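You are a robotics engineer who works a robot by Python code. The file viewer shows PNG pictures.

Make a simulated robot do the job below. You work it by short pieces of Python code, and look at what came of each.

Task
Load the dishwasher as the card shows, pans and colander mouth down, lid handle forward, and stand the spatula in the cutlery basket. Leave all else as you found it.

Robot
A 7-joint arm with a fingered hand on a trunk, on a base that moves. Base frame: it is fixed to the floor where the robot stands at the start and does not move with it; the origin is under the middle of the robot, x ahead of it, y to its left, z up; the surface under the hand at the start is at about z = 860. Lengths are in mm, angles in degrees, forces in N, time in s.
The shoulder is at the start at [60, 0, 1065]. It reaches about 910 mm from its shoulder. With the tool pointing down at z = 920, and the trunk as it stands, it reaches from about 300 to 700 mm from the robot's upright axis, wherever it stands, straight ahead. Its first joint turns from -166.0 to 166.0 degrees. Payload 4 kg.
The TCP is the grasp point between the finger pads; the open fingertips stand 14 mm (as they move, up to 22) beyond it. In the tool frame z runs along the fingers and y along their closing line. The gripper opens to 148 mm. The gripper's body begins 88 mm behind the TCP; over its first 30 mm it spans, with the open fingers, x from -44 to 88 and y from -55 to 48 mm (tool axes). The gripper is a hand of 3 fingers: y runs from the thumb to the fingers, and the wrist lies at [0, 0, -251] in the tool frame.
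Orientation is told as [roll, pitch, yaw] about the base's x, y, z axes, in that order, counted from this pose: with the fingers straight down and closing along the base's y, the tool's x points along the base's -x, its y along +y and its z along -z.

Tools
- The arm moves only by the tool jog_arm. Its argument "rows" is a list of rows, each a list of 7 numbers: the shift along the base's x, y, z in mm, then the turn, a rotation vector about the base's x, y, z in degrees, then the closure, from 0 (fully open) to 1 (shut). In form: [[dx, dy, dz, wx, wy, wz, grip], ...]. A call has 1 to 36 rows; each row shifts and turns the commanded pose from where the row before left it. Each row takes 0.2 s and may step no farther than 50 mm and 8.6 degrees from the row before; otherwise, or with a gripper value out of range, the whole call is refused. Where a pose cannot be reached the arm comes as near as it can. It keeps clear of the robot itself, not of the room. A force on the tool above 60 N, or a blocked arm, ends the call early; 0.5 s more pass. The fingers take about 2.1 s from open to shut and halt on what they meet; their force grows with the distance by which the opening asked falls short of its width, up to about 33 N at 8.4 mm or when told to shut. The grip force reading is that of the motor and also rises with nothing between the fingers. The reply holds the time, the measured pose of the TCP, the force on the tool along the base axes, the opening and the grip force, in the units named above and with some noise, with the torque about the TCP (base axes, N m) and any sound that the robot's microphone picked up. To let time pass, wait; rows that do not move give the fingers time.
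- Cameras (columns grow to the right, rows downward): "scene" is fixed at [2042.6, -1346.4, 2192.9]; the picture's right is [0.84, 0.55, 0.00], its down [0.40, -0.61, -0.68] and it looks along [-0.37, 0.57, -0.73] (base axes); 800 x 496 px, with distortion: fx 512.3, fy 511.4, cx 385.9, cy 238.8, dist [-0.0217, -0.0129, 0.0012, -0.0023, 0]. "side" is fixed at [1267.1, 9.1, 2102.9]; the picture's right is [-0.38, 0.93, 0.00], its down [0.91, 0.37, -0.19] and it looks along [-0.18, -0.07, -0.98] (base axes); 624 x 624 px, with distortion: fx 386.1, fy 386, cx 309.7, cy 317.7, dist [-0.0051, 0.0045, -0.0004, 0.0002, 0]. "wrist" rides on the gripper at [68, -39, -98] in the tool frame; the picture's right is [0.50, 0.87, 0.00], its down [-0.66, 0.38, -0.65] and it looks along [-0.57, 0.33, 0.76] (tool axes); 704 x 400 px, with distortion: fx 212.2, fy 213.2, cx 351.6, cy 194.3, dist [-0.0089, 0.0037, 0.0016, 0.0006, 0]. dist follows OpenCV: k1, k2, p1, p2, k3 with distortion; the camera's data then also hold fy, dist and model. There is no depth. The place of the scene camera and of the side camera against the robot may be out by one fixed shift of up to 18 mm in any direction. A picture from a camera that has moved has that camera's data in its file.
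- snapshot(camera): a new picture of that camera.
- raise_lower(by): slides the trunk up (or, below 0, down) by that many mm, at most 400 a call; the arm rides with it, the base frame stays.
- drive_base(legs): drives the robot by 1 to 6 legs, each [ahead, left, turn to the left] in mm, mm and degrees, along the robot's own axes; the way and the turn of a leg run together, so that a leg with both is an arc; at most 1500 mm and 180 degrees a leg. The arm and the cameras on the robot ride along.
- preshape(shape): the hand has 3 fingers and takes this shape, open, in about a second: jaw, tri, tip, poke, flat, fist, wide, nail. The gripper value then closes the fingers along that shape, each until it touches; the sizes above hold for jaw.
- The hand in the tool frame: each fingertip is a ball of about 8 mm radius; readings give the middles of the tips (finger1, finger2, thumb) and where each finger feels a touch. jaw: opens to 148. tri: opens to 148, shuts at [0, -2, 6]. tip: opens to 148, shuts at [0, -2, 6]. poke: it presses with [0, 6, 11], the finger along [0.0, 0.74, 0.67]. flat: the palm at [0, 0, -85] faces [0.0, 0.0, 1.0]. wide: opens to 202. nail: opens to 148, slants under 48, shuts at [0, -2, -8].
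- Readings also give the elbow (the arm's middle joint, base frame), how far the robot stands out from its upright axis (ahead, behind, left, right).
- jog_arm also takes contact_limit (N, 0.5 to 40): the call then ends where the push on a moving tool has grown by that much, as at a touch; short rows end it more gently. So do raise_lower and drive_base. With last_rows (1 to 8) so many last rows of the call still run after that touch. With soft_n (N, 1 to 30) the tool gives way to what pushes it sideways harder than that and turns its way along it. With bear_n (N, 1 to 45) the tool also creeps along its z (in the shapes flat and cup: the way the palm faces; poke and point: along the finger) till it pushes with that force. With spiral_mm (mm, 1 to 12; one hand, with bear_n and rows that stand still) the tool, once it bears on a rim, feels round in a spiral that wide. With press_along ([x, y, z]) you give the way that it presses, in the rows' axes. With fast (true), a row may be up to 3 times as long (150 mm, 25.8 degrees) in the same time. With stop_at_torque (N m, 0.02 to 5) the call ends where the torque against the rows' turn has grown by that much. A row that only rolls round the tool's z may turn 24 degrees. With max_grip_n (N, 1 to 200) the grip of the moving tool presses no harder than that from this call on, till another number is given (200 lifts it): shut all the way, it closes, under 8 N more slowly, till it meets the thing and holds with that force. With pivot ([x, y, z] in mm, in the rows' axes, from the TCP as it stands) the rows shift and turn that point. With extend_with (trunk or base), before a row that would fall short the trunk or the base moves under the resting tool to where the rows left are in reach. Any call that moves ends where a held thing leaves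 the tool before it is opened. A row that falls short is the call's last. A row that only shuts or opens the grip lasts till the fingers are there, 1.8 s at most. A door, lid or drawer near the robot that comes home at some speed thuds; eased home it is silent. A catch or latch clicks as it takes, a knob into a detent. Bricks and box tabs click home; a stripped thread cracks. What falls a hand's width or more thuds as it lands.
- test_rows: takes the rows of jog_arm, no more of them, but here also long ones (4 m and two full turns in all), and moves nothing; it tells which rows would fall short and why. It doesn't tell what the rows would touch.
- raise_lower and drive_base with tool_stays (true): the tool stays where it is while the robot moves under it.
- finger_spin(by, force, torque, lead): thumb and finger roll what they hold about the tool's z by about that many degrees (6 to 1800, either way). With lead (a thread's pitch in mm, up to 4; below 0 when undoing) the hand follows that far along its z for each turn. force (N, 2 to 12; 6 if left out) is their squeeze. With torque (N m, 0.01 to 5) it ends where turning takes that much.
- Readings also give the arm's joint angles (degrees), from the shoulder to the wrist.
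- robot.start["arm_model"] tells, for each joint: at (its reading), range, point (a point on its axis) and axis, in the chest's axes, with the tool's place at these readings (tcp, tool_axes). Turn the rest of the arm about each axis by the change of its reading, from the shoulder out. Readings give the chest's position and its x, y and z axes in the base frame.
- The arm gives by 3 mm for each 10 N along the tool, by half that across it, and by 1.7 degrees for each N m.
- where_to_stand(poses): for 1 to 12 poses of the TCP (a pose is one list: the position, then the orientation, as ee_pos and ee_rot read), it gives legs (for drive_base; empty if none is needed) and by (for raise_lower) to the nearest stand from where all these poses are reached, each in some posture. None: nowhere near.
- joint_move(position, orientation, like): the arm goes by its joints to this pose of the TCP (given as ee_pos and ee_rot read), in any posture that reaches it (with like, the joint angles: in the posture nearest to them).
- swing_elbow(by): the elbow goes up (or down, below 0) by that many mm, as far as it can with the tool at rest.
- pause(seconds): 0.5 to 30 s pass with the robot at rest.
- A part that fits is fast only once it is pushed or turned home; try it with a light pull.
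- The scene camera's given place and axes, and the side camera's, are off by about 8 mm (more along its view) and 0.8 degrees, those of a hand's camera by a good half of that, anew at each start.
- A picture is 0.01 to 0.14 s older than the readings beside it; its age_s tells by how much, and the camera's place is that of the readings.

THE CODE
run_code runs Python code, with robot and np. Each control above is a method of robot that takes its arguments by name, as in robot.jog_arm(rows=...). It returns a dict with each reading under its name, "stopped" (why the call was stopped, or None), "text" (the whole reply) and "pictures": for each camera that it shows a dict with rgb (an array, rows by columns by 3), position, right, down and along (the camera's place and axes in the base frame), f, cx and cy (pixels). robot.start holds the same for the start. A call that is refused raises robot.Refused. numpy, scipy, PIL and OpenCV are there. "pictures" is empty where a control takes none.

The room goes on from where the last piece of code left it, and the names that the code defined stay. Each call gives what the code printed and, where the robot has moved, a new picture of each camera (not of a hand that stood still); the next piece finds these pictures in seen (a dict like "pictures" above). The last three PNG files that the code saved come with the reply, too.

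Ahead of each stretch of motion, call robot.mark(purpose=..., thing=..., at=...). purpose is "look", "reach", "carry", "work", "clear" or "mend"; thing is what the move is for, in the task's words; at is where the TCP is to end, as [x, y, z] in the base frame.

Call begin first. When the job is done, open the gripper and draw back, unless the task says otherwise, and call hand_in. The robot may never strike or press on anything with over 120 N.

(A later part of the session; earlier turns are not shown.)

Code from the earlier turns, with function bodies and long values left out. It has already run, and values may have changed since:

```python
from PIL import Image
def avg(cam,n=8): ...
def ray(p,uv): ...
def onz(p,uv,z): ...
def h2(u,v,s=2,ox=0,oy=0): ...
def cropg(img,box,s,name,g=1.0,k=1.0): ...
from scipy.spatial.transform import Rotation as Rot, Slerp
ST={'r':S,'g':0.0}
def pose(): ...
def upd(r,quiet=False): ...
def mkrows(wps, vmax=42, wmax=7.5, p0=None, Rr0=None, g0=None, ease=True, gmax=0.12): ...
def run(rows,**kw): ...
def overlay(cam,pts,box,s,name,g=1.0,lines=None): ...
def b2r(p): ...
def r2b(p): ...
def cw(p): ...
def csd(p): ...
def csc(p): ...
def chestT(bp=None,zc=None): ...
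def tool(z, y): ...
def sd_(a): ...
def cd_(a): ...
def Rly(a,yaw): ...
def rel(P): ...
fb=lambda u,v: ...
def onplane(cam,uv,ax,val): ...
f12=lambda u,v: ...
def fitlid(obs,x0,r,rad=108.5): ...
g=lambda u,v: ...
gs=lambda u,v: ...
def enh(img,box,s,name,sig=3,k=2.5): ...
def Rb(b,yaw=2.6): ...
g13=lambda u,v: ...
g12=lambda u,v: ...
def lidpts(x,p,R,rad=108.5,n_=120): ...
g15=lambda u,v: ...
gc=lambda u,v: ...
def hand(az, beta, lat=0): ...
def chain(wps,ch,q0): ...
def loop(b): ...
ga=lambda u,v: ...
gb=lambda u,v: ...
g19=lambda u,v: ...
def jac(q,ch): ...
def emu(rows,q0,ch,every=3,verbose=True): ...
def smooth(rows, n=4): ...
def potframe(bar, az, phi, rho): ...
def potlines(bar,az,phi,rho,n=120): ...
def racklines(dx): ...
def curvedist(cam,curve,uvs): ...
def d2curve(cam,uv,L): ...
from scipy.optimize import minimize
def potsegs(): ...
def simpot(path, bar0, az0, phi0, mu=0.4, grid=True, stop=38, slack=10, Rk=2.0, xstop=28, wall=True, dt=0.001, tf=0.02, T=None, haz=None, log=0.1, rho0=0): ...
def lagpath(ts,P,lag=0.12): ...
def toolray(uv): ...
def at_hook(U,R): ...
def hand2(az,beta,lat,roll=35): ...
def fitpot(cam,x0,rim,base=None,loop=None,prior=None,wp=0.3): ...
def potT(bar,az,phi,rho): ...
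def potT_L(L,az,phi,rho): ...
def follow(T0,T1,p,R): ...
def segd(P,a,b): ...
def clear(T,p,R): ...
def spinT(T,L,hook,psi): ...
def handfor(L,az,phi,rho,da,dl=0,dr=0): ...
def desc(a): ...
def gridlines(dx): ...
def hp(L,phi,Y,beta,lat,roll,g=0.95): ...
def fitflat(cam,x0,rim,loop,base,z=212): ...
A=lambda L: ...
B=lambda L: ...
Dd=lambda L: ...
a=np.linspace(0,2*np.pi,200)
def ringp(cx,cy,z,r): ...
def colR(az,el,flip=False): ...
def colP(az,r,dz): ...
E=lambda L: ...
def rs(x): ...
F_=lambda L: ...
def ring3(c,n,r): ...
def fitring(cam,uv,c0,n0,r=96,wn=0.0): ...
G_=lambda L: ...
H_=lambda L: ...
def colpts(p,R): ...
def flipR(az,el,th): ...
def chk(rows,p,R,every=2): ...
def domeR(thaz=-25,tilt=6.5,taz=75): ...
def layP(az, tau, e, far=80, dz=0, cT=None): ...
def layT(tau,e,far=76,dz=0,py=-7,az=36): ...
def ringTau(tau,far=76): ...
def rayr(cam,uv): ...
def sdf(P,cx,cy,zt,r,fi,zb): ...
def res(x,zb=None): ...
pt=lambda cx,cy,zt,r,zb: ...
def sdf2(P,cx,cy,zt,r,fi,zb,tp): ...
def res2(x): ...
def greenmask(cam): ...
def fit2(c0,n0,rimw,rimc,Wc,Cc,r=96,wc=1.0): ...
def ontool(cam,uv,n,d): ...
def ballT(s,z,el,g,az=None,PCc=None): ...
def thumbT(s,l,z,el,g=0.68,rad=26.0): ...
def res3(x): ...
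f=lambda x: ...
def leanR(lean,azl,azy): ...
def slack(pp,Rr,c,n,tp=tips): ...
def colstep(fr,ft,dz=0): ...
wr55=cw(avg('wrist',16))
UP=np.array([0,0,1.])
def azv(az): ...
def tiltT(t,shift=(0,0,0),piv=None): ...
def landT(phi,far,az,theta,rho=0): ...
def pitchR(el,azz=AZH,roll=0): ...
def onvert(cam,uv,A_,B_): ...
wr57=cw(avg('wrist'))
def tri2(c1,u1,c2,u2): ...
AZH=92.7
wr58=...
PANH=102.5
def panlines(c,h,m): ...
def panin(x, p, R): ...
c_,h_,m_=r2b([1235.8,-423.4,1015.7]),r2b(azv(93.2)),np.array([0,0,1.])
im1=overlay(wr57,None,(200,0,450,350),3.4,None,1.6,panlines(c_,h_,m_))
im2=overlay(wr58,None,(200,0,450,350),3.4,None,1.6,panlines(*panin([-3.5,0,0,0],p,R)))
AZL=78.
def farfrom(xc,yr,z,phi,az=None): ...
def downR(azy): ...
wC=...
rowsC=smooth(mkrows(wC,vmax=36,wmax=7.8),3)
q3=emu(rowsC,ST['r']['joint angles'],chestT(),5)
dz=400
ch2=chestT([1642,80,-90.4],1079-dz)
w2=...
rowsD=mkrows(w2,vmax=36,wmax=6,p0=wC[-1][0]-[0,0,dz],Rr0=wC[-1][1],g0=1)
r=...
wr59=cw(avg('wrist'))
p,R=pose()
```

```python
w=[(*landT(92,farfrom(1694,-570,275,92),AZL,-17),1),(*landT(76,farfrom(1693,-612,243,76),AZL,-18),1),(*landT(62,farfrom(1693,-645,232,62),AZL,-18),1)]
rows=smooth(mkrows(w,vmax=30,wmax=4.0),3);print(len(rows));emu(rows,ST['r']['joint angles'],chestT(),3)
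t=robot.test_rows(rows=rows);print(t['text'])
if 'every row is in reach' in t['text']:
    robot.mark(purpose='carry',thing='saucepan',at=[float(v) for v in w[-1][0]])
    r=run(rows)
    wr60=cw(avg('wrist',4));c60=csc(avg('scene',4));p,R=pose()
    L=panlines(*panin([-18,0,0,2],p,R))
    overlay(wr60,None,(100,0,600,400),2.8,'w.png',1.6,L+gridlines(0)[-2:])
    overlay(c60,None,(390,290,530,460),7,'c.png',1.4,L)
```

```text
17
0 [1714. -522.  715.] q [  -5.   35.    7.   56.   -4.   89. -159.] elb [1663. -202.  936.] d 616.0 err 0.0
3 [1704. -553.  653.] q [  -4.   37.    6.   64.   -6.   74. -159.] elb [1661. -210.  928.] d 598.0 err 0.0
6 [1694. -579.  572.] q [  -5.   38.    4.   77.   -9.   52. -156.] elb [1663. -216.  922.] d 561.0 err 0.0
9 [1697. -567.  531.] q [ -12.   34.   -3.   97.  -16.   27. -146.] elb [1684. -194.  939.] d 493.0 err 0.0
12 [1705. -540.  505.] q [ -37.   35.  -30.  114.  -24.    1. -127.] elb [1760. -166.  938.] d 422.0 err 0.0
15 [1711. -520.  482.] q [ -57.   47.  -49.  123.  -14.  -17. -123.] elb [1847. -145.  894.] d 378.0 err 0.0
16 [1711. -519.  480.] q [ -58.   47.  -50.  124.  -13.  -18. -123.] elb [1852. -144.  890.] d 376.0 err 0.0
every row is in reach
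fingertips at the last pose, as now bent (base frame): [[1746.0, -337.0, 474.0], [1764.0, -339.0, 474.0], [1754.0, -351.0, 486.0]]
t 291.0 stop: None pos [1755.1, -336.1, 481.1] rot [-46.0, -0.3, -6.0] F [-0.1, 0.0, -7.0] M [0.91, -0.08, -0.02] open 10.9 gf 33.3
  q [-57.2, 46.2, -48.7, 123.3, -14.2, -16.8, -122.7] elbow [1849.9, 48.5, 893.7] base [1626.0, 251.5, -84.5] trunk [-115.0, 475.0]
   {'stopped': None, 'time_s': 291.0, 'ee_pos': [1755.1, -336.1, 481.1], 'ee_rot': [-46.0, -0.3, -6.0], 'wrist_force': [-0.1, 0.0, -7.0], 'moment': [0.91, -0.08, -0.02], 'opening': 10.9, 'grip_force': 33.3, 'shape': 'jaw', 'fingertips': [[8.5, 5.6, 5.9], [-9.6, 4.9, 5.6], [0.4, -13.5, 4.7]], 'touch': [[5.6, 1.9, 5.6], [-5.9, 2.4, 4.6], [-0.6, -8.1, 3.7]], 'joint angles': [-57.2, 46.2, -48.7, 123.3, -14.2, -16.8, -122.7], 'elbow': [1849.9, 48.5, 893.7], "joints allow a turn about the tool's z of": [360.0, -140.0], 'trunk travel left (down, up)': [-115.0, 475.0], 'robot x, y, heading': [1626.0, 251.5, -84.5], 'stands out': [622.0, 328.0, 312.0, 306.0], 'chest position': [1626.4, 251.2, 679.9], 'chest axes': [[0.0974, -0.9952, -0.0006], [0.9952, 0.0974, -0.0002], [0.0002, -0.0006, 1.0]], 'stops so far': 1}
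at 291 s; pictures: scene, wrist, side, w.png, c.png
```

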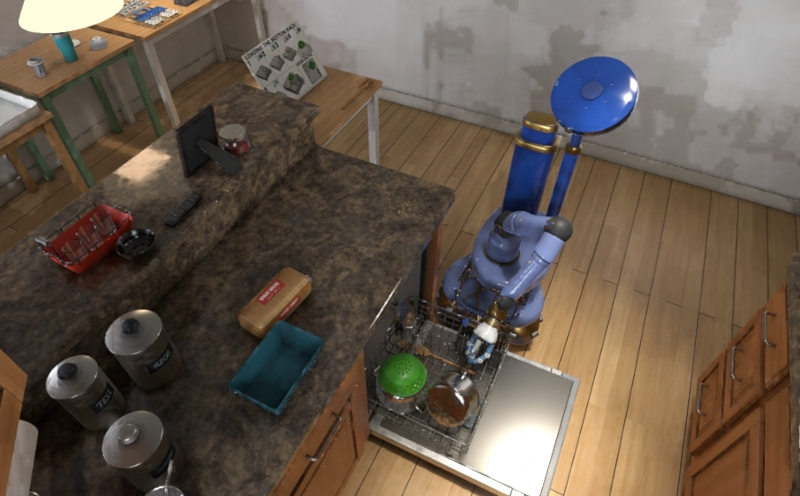

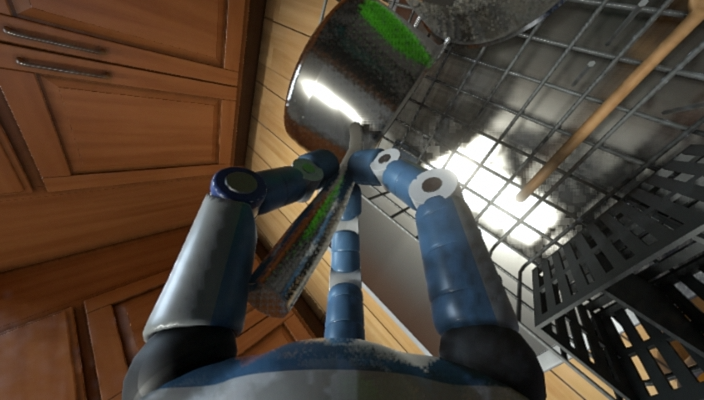

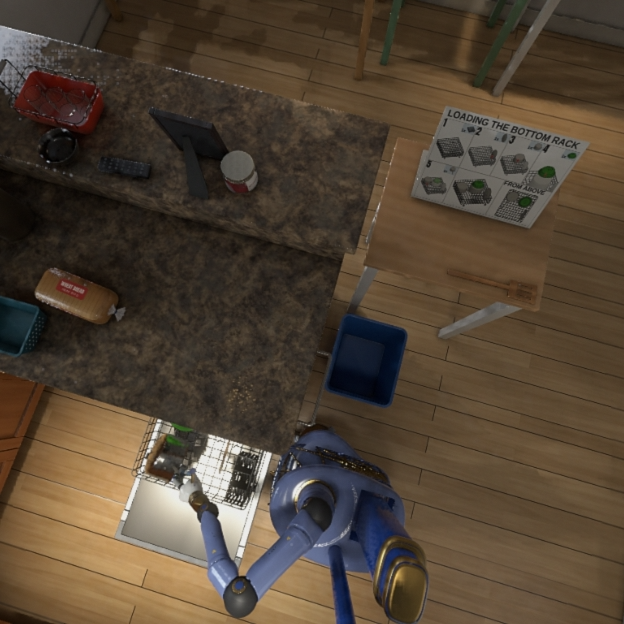

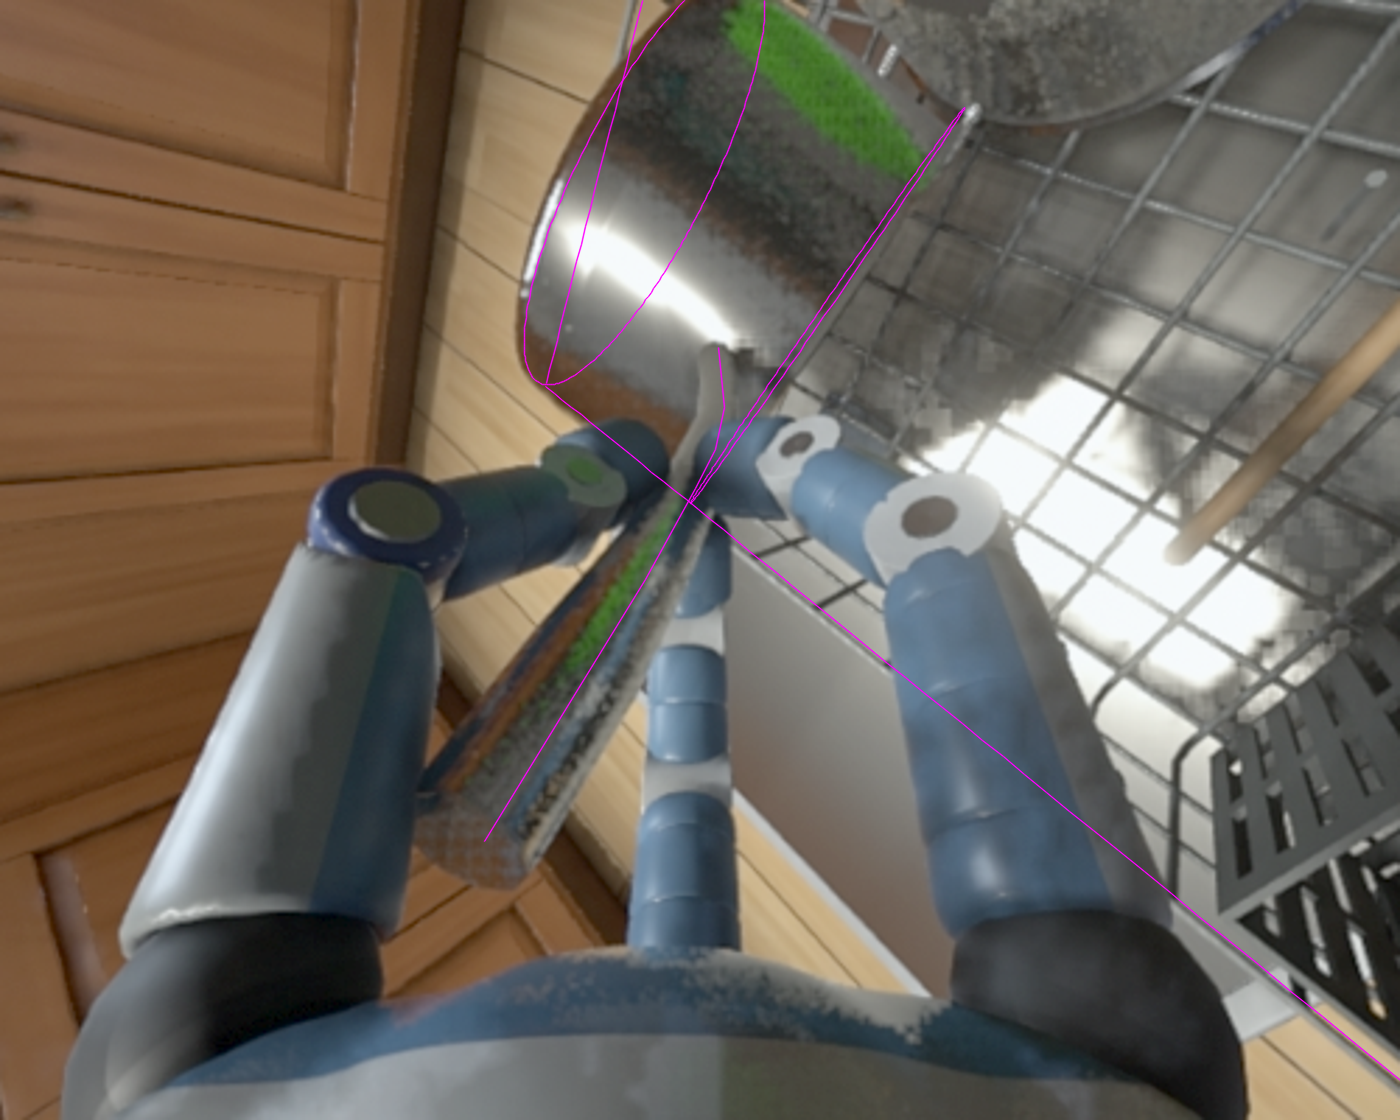

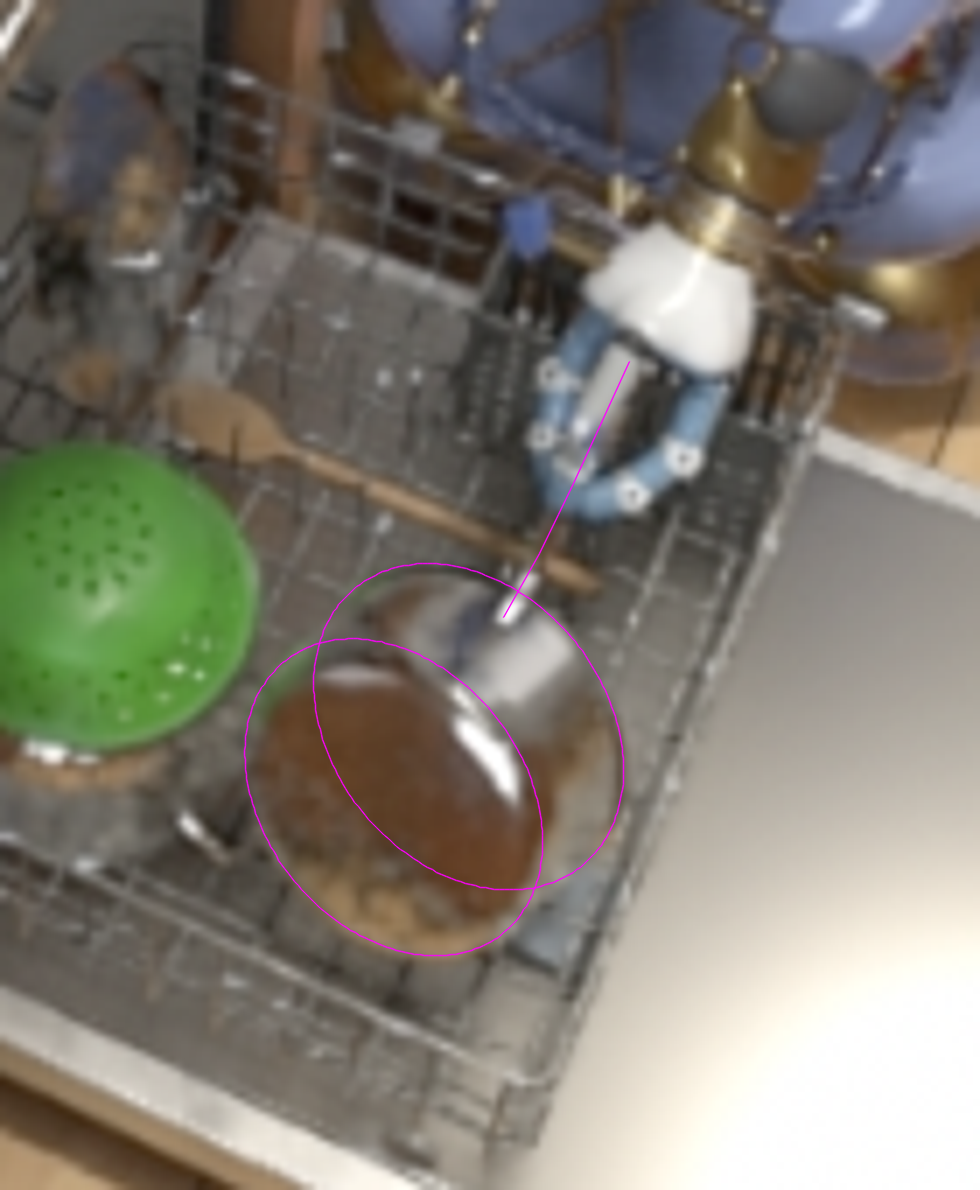

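```python
cropg(wr60['rgb'],(240,0,470,330),4.5,'w.png',1.8)
rim57=np.array([h2(u_,v_,6,220,0) for u_,v_ in [(1092,62),(1104,110),(1085,220),(1045,330),(985,450),(920,570),(850,690),(785,795)]])
base57=np.array([h2(u_,v_,6,220,0) for u_,v_ in [(278,5),(225,150),(175,320),(148,480),(145,600),(165,710),(200,760),(270,805)]])
print(b2r(np.array(wr57['position'])))
def pansdf(P,c,h,m,rb,fi=12,H=PANH):
    d=P-c;z=d@m;rho=np.linalg.norm(d-z[...,None]*m,axis=-1);qx=rho-(rb-fi);qz=-z-(H-fi)
    return np.maximum(np.hypot(np.maximum(qx,0),np.maximum(qz,0))+np.minimum(np.maximum(qx,qz),0)-fi,z)
def silres(cam,uv,c,h,m,rb,fi=12):
    o=np.array(cam['position']);D=ray(cam,uv);t_=np.linspace(100,420,500);return pansdf(o+D[:,None]*t_[None,:,None],c,h,m,rb,fi).min(1)
def ringres(cam,uv,c,m,r):
    o=np.array(cam['position']);D=ray(cam,uv);L=ring3(c,m,r);L=np.array([L[:-1]*(1-f)+L[1:]*f for f in np.linspace(0,1,6)[:-1]]).reshape(-1,3)-o
    return np.array([np.min(np.linalg.norm(L-np.outer(L@d,d),axis=1)) for d in D])
root57=r2b([1231.5,-331.5,992.2])
def f57(x):
    c=r2b([x[0],x[1],x[2]]);return np.r_[ringres(wr57,rim57,c,UP,x[3]),silres(wr57,base57,c,h_,UP,x[4],x[5]),np.hypot(x[0]-1231.5,x[1]+331.5)-x[4],(x[5]-12)*0.2,(x[0]-1236.5)*0.3]
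o=minimize(lambda x:np.sum(f57(x)**2),[1235.8,-422,1016.5,95,90,12],method='Powell');print(o.x.round(1),f57(o.x).round(1))
```

```text
[1293.87187706 -135.0426902   978.29532325]
[1232.7 -422.  1019.4   95.5   91.2   12.6] [ 0.2  0.8  1.   1.4  0.7  0.1  0.6  0.8  0.6  0.6  0.9  0.4 -0.5 -1.  -0.4  1.3 -0.8  0.1 -1.1]
at 291 s; pictures: w.png
```

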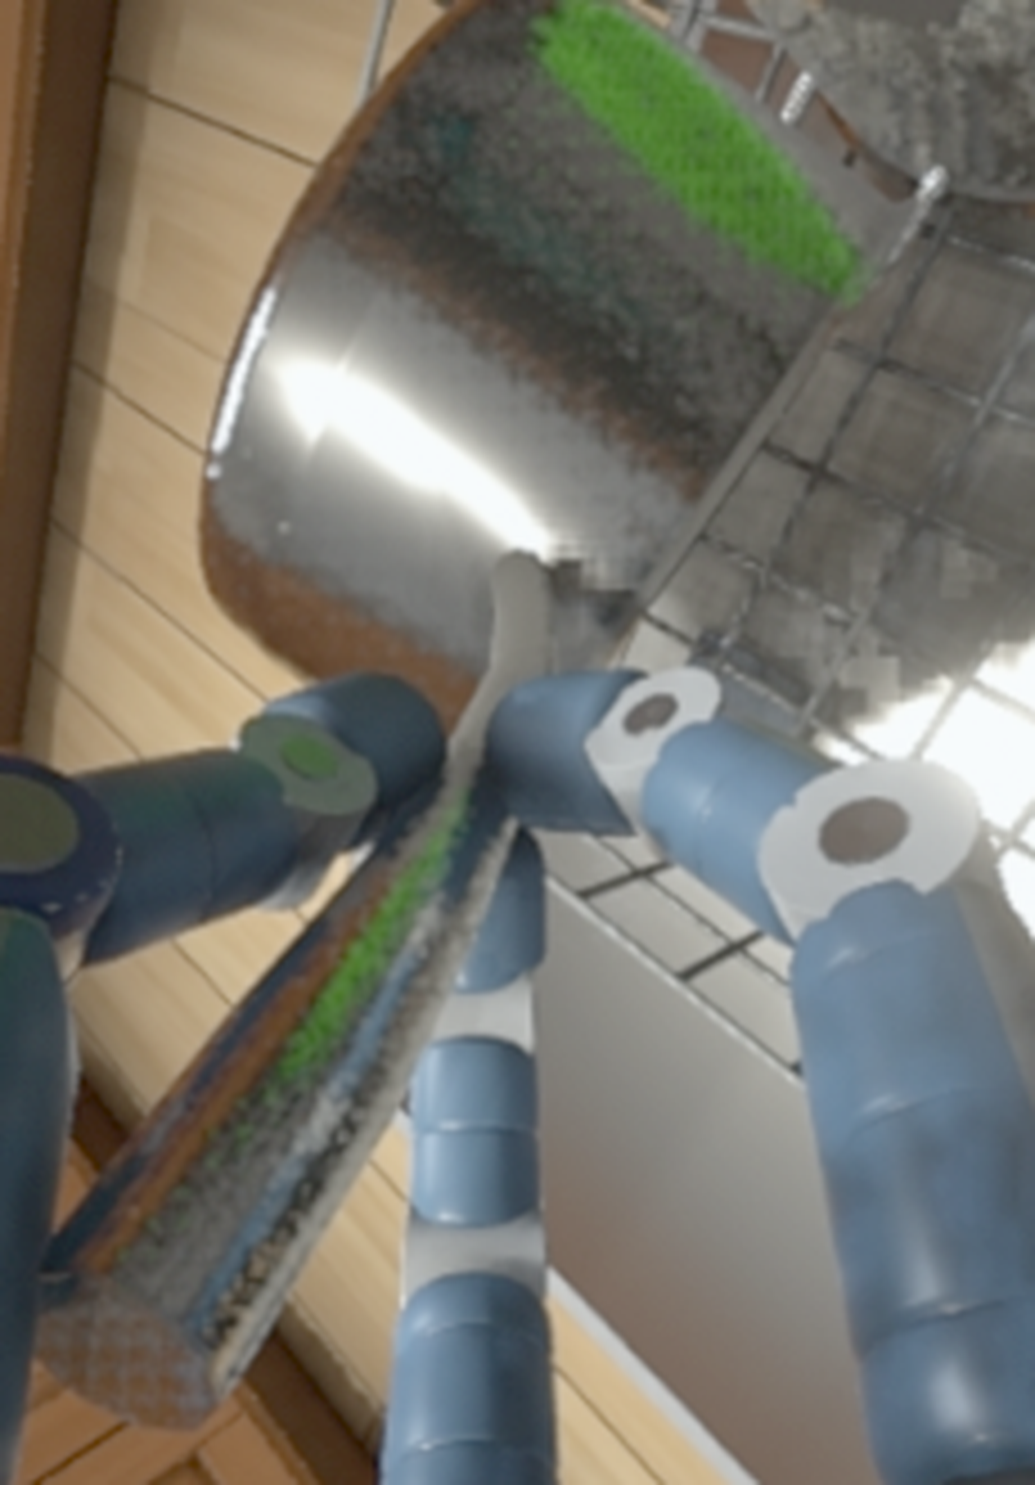

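```python
PANH=104.;MP=-7.
def panlines(c,h,m):
    t=np.cross(m,h);ring=lambda r,z:c+z*m+r*(np.outer(np.cos(a),h)+np.outer(np.sin(a),t))
    rod=[c+s*h+z*m for s,z in [(91,-26.3),(130,-13),(155,-8.3),(176,-7),(210,-5.7),(256.5,-5)]]
    return [ring(95.5,0),ring(91,-PANH+12),np.array(rod)]
def panin(x,p,R):
    Rr=R@Rot.from_rotvec(np.radians(x[:3])).as_matrix();h=-Rr[:,2];m=Rr[:,1];return p+R@[x[4] if len(x)>4 else 0,x[5] if len(x)>4 else -0.5,5.2]-(174.5+x[3])*h+7*m,h,m
def raydist(cam,uv,P):
    d=ray(cam,np.array(uv,float));v=P-np.array(cam['position']);return np.linalg.norm(v-(v@d)*d)
def fitpan(cam,rim,base,end,root,x0,cam2=None,rim2=None):
    p,R=pose()
    def f(x):
        c,h,m=panin(x,p,R)
        e=[ringres(cam,rim,c,m,95.5) if len(rim) else [],silres(cam,base,c,h,m,91.2,12.6) if len(base) else [],[x[4]*0.7,(x[5]+0.5)*0.5]]
        if end is not None: e.append([raydist(cam,end,c+256.5*h-5*m)])
        if root is not None: e.append([raydist(cam,root,c+91*h-26.3*m)*0.7])
        return np.concatenate(e)
    o=minimize(lambda x:np.sum(f(x)**2),x0,method='Powell',options=dict(xtol=0.02,ftol=1e-3));c,h,m=panin(o.x,p,R)
    print('x',o.x.round(1),'res',f(o.x).round(1));paninfo(c,h,m);return o.x,c,h,m
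def paninfo(c,h,m):
    L=panlines(c,h,m);r0=b2r(L[0]);B=b2r(L[1]);hr=b2r(h);mr=b2r(m)
    print('centre',b2r(c).round(1),'phi',np.degrees(np.arccos(-mr[2])).round(1),'az h',np.degrees(np.arctan2(hr[1],hr[0])).round(1),'az m',np.degrees(np.arctan2(mr[1],mr[0])).round(1),'lowest',r0[np.argmin(r0[:,2])].round(1),'X',r0[:,0].min().round(1),r0[:,0].max().round(1),'minY',min(r0[:,1].min(),B[:,1].min()-4).round(1),'end',b2r(L[2][-1]).round(1))
H_=lambda l,s,ox,oy:np.array([h2(u_,v_,s,ox,oy) for u_,v_ in l])
rim=H_([(938,170),(945,188),(880,290),(820,370),(760,450),(700,535),(648,612)],4.5,240,0)
base=H_([(450,10),(360,120),(290,215),(240,320),(208,450),(202,540),(218,605),(300,675),(700,40),(800,135)],4.5,240,0)
xp,c_,h_,m_=fitpan(wr60,rim,base,h2(125,1360,4.5,240,0),h2(521,565,4.5,240,0),[-19,0,0,2,0,-0.5])
L=panlines(c_,h_,m_)
overlay(wr60,None,(240,0,470,330),4,'w.png',1.8,L)
overlay(c60,None,(410,350,500,440),10,'c.png',1.4,L);
```

```text
x [-19.1  -0.3  -1.2   0.4   0.2  -0.7] res [ 3.   1.8  1.4  0.4  0.5  0.8  0.7 -1.5 -1.7  0.5  1.2  0.3  0.  -0.1  0.2  0.7 -2.4  0.1 -0.1  0.6  0.9]
centre [1695.2 -593.3  318.8] phi 63.1 az h 78.9 az m 79.2 lowest [1688.4 -636.   233.6] X 1601.1 1789.4 minY -721.8 end [1716.8 -483.8  549.8]
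at 291 s; pictures: w.png, c.png
```

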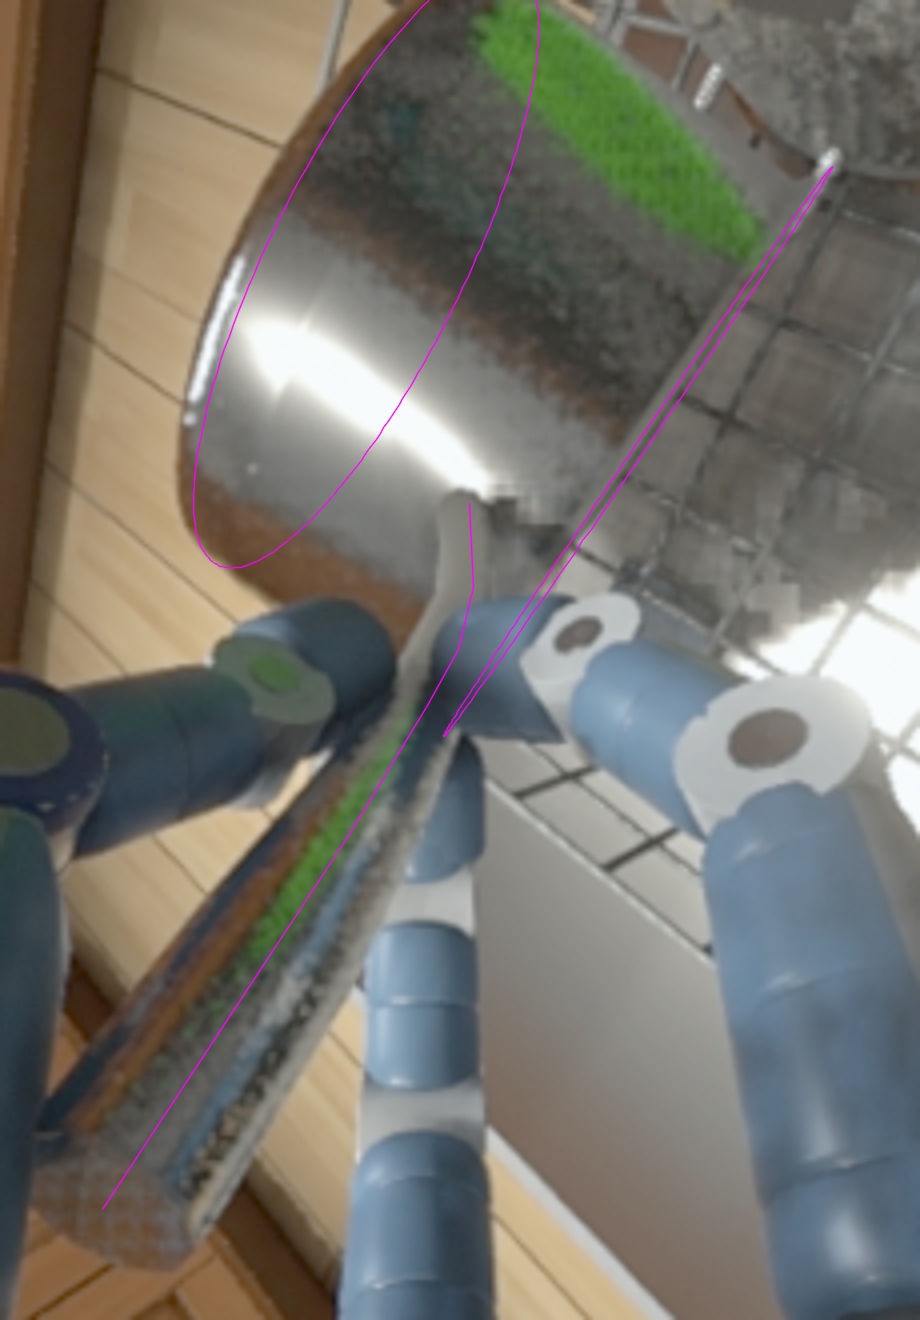

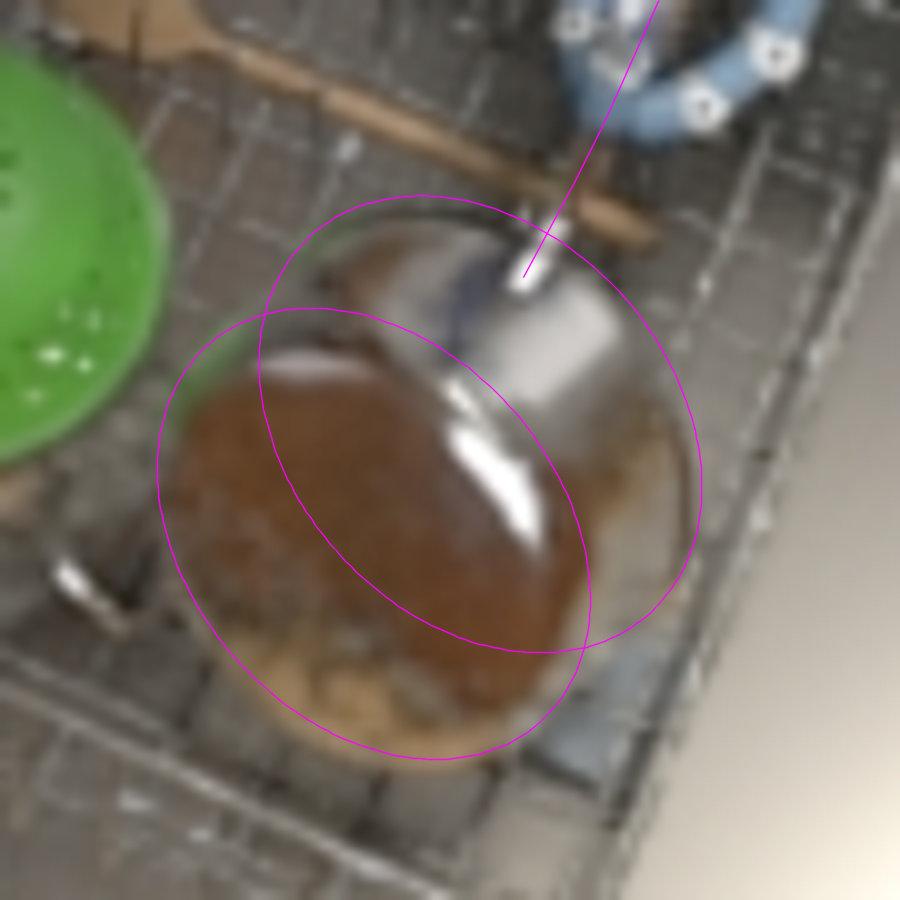

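```python
def panpose(phi,far,az):
    u=azv(az);h=u*cd_(phi)+UP*sd_(phi);m=u*sd_(phi)-UP*cd_(phi);return r2b(np.array(far)+95.5*h),r2b(h),r2b(m)
def handfrom(c,h,m,x):
    Rr=np.c_[np.cross(m,-h),m,-h];Rh=Rr@Rot.from_rotvec(np.radians(x[:3])).as_matrix().T
    return c+(174.5+x[3])*h-7*m-Rh@[x[4],x[5],5.2],Rh
xq=xp.copy();xq[0]=-19.7
w=[(*handfrom(*panpose(50,(1688,-672,226),80),xq),1),(*handfrom(*panpose(38,(1688,-700,215),81),xq),1),(*handfrom(*panpose(32.5,(1688.3,-710,203),81),xq),1)]
for x in w: desc(x)
paninfo(*panpose(32.5,(1688.3,-710,203),81));paninfo(*panpose(38,(1688,-700,215),81))
rows=smooth(mkrows(w,vmax=20,wmax=3.6),3);print(len(rows));emu(rows,ST['r']['joint angles'],chestT(),3)
t=robot.test_rows(rows=rows);print(t['text'])
if 'every row is in reach' in t['text']:
    robot.mark(purpose='carry',thing='saucepan',at=[float(v) for v in w[-1][0]])
    r=run(rows)
    wr61=cw(avg('wrist',4));c61=csc(avg('scene',4));p,R=pose()
    L=panlines(*panin(xq,p,R));paninfo(*panin(xq,p,R))
    overlay(wr61,None,(200,0,600,400),3.2,'w.png',1.6,L+gridlines(0)[-2:])
    overlay(c61,None,(390,290,530,460),7,'c.png',1.4,L)
```

```text
[1718. -501.  440.] wrist [1758. -288.  566.] d 330.0 beta 17.0 lat 58.0 cam [1663. -424.  522.] f2 base [1774. -422.  464.] f1 base [1696. -407.  463.]
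[1722. -489.  388.] wrist [1761. -254.  467.] d 318.0 beta 27.0 lat 69.0 cam [1668. -397.  455.] f2 base [1777. -406.  393.] f1 base [1698. -392.  392.]
[1724. -483.  355.] wrist [1765. -242.  410.] d 334.0 beta 36.0 lat 74.0 cam [1671. -386.  413.] f2 base [1779. -400.  351.] f1 base [1701. -387.  350.]
centre [1700.9 -630.4  254.3] phi 32.5 az h 81.0 az m 81.0 lowest [1689.8 -710.2  203. ] X 1605.7 1796.1 minY -760.4 end [1734.3 -419.4  396.3]
centre [1699.8 -625.7  273.8] phi 38.0 az h 81.0 az m 81.0 lowest [1689.5 -700.2  215. ] X 1604.7 1794.8 minY -757.9 end [1730.9 -429.1  435.7]
12
0 [1712. -518.  480.] q [ -58.   47.  -49.  124.  -13.  -18. -123.] elb [1850. -145.  891.] d 376.0 err 0.0
3 [1717. -508.  455.] q [ -66.   60.  -53.  128.    1.  -31. -121.] elb [1908. -131.  828.] d 355.0 err 0.0
6 [1721. -496.  416.] q [ -73.   78.  -51.  128.   21.  -42. -119.] elb [1953. -109.  726.] d 353.0 err 0.0
9 [1724. -486.  367.] q [ -78.   95.  -46.  122.   44.  -46. -121.] elb [1963.  -76.  624.] d 385.0 err 0.0
11 [1725. -484.  355.] q [ -79.   99.  -44.  119.   50.  -46. -123.] elb [1961.  -68.  603.] d 396.0 err 0.0
every row is in reach
fingertips at the last pose, as now bent (base frame): [[1756.0, -305.0, 347.0], [1774.0, -306.0, 347.0], [1765.0, -309.0, 365.0]]
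t 294.8 stop: None pos [1765.9, -301.5, 353.0] rot [-77.8, -0.8, -4.0] F [-0.7, -0.8, -6.7] M [0.96, -0.08, 0.02] open 11.2 gf 32.9
  q [-78.7, 98.9, -43.5, 118.1, 52.1, -46.2, -125.1] elbow [1957.1, 133.3, 605.4] base [1626.0, 251.5, -84.5] trunk [-115.0, 475.0]
   {'stopped': None, 'time_s': 294.8, 'ee_pos': [1765.9, -301.5, 353.0], 'ee_rot': [-77.8, -0.8, -4.0], 'wrist_force': [-0.7, -0.8, -6.7], 'moment': [0.96, -0.08, 0.02], 'opening': 11.2, 'grip_force': 32.9, 'shape': 'jaw', 'fingertips': [[10.2, 6.2, 4.0], [-10.1, 6.4, 5.7], [0.2, -12.3, 5.3]], 'touch': [[6.3, 4.2, 5.8], [-5.9, 3.2, 5.8], [-0.7, -7.9, 2.8]], 'joint angles': [-78.7, 98.9, -43.5, 118.1, 52.1, -46.2, -125.1], 'elbow': [1957.1, 133.3, 605.4], "joints allow a turn about the tool's z of": [360.0, -70.0], 'trunk travel left (down, up)': [-115.0, 475.0], 'robot x, y, heading': [1626.0, 251.5, -84.5], 'stands out': [584.0, 328.0, 388.0, 306.0], 'chest position': [1625.3, 252.3, 681.8], 'chest axes': [[0.0974, -0.9952, -0.0006], [0.9952, 0.0974, -0.0002], [0.0003, -0.0005, 1.0]], 'stops so far': 1}
centre [1700.1 -632.4  254.2] phi 31.9 az h 80.7 az m 81.0 lowest [1688.4 -712.7  203.7] X 1604.9 1795.3 minY -762.1 end [1735.1 -420.2  393.9]
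at 295 s; pictures: scene, wrist, side, w.png, c.png
```

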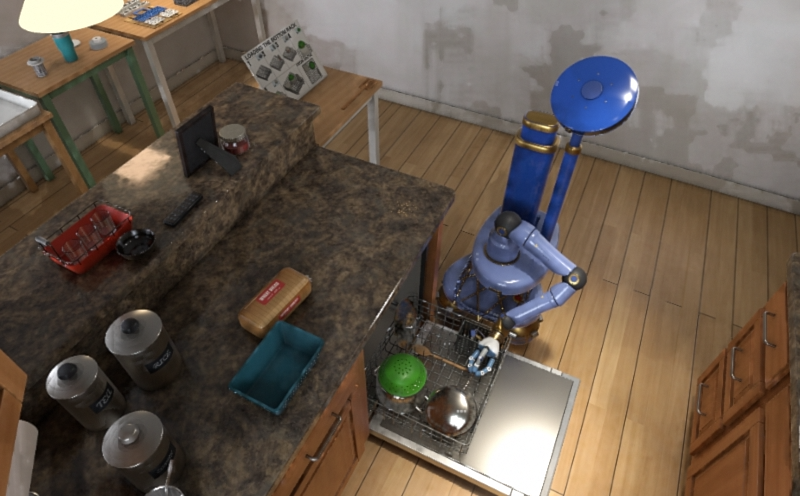

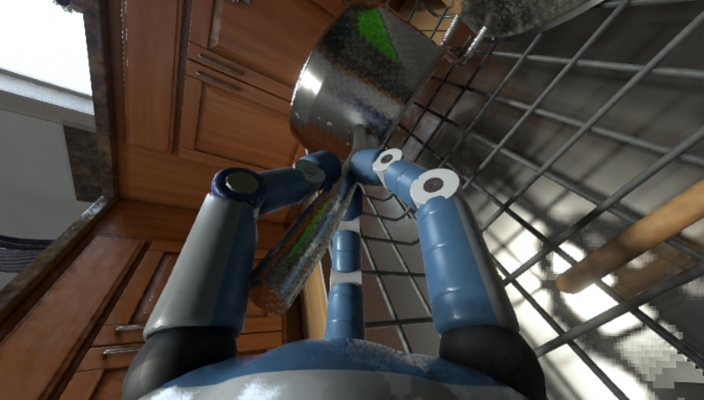

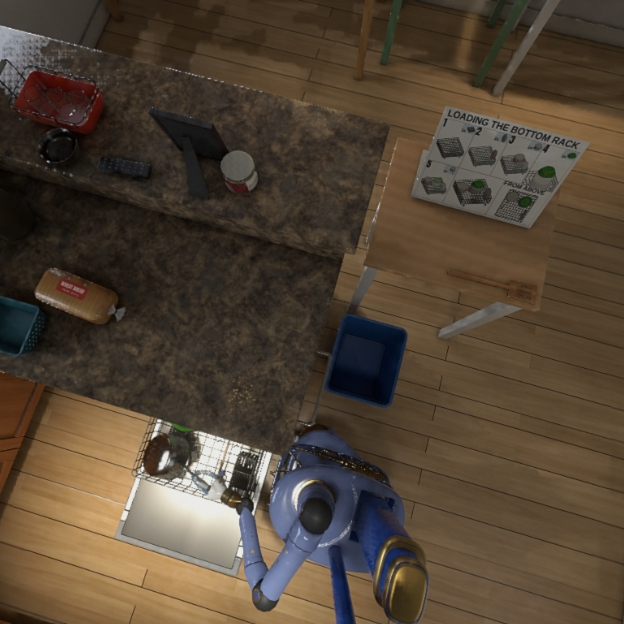

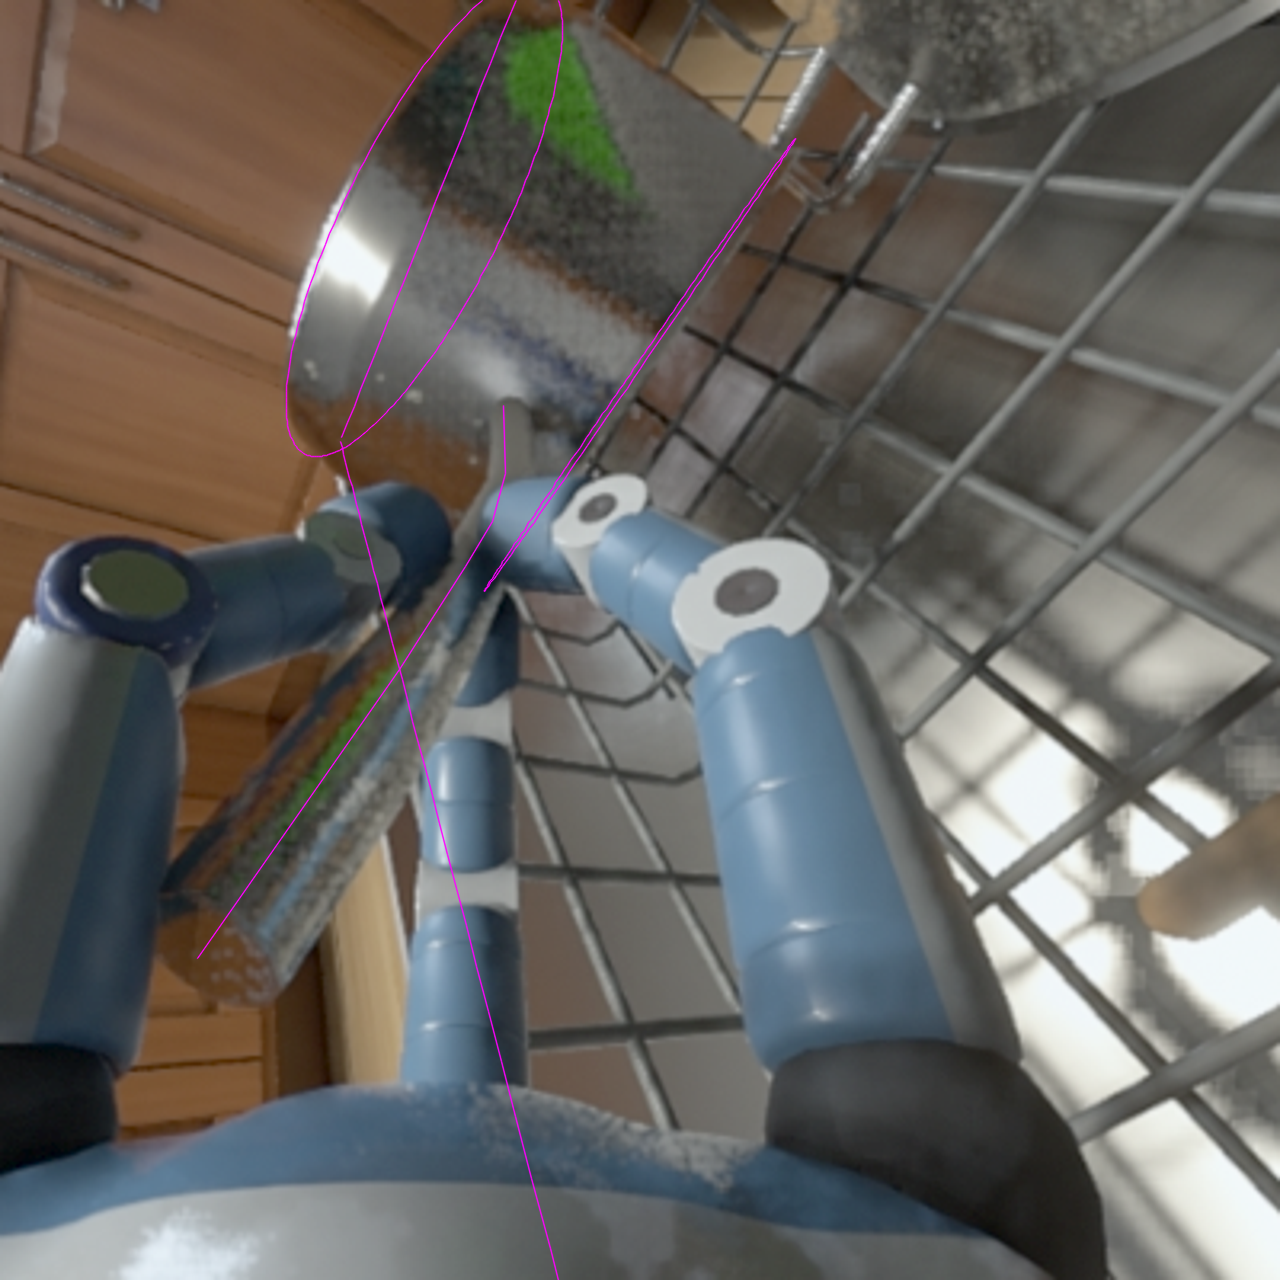

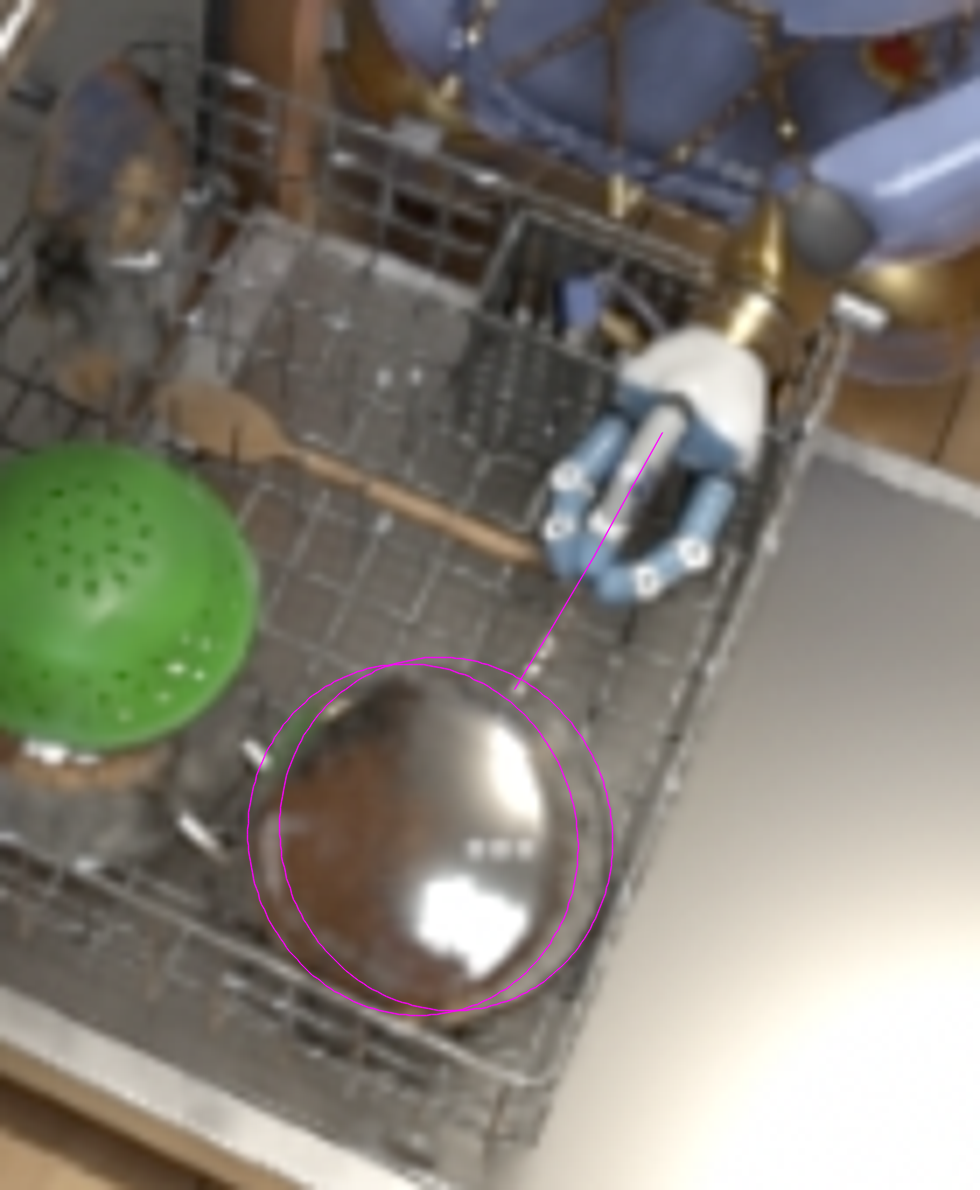

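```python
cropg(wr61['rgb'],(240,0,500,330),4.5,'w.png',1.7)
```

```text
at 295 s; pictures: w.png
```

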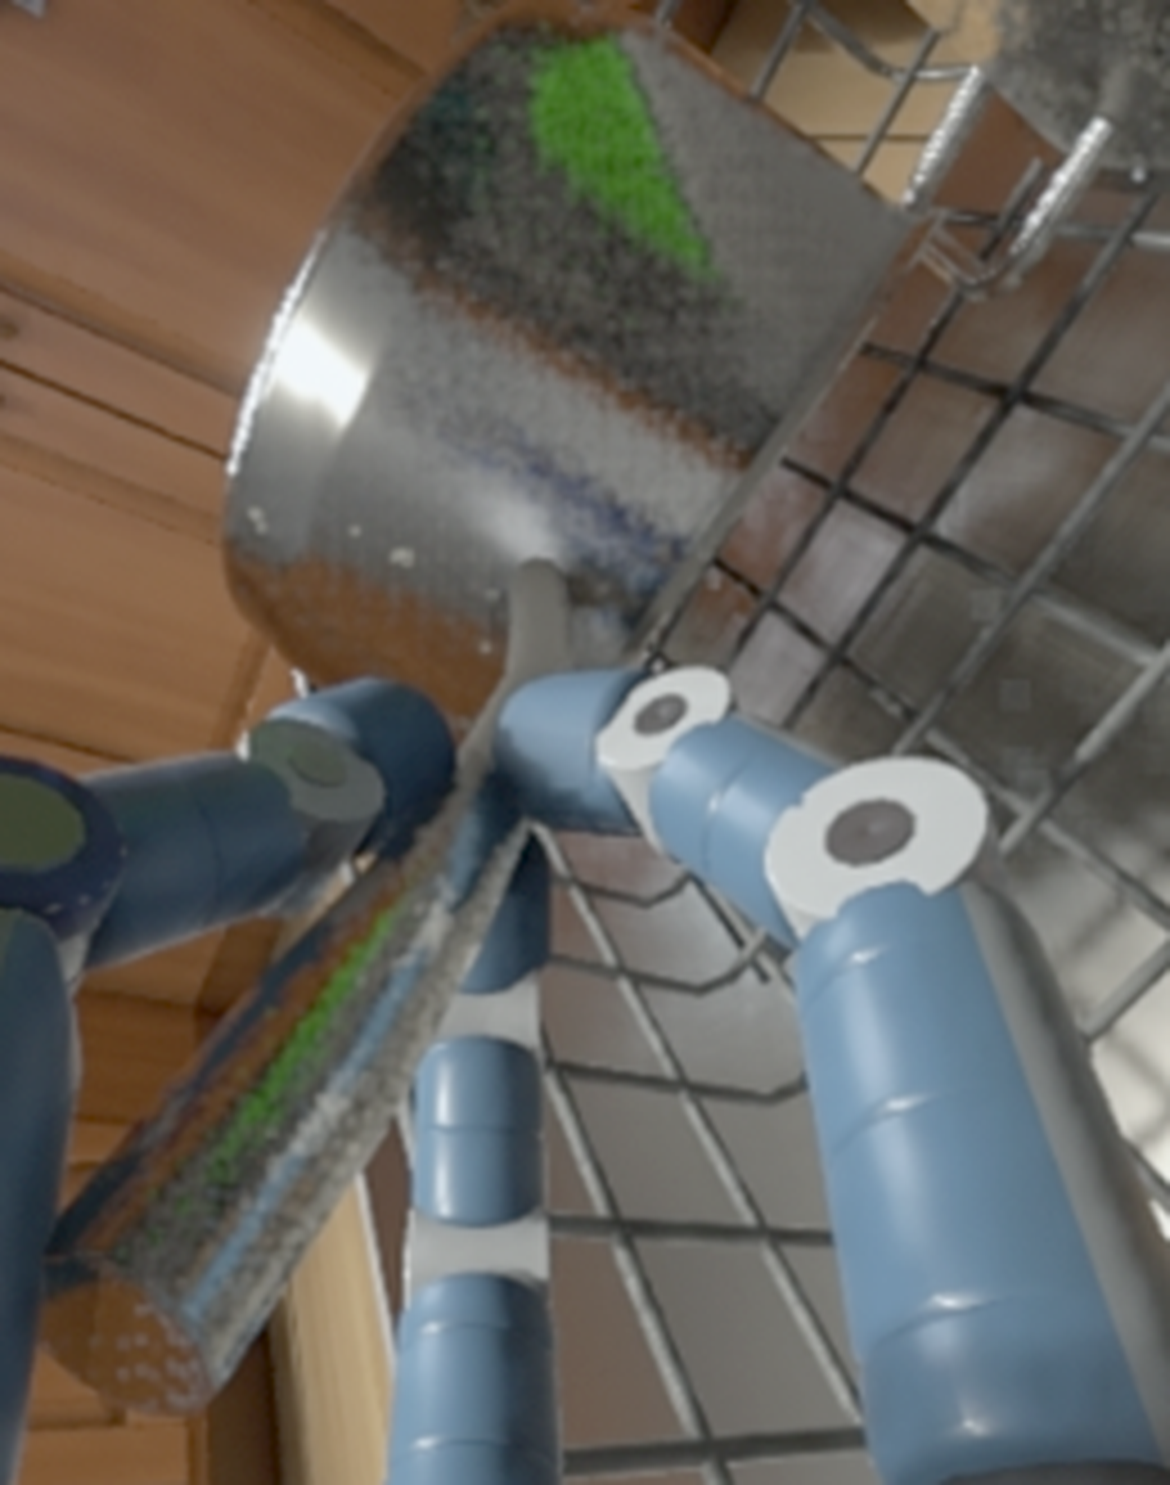

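```python
rim=H_([(938,215),(870,330),(790,445),(718,555),(660,640)],4.5,240,0)
base=H_([(480,30),(400,110),(325,220),(265,345),(230,470),(222,550),(238,610),(290,665),(700,55),(800,135),(880,195)],4.5,240,0)
xp,c_,h_,m_=fitpan(wr61,rim,base,h2(128,1340,4.5,240,0),h2(538,575,4.5,240,0),[-19,0,0,2,0,-0.5])
L=panlines(c_,h_,m_)
overlay(wr61,None,(240,0,500,330),4,'w.png',1.8,L+gridlines(0))
for nm,u1,u2 in [('near corner',(975,288),(285,745)),('near root',(1115,90),(160,740)),('far root',(975,72),(198,895))]:
    P,e=tri2(wr61,h2(*u1,4.5,240,0),wr55,h2(*u2,6,270,0));print(nm,b2r(P).round(1),e.round(1))
for uv in [(295,770),(305,850),(270,735),(290,880)]: print(b2r(onz(wr55,h2(*uv,6,270,0),213)).round(1))
```

```text
x [-20.4  -0.6  -1.2   1.4  -0.1   1.7] res [ 1.2  0.1  0.2  0.7  1.  -1.1 -0.4  0.2  0.6  0.3  0.3 -0.8 -0.2  0.9 -0.2 -0.5 -0.1  1.1  0.4  0.8]
centre [1701.2 -631.7  249.7] phi 32.6 az h 80.9 az m 81.2 lowest [1690.  -711.4  198.3] X 1606.0 1796.3 minY -761.7 end [1734.9 -421.   392. ]
near corner [1611.3 -623.5  226.2] 2.7
near root [1577.2 -605.4  236.5] 4.3
far root [1566.2 -662.8  233.9] 2.5
[1605.7 -641.   213. ]
[1597.6 -671.1  213. ]
[1603.  -627.1  213. ]
[1588.2 -681.6  213. ]
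at 295 s; pictures: w.png
```

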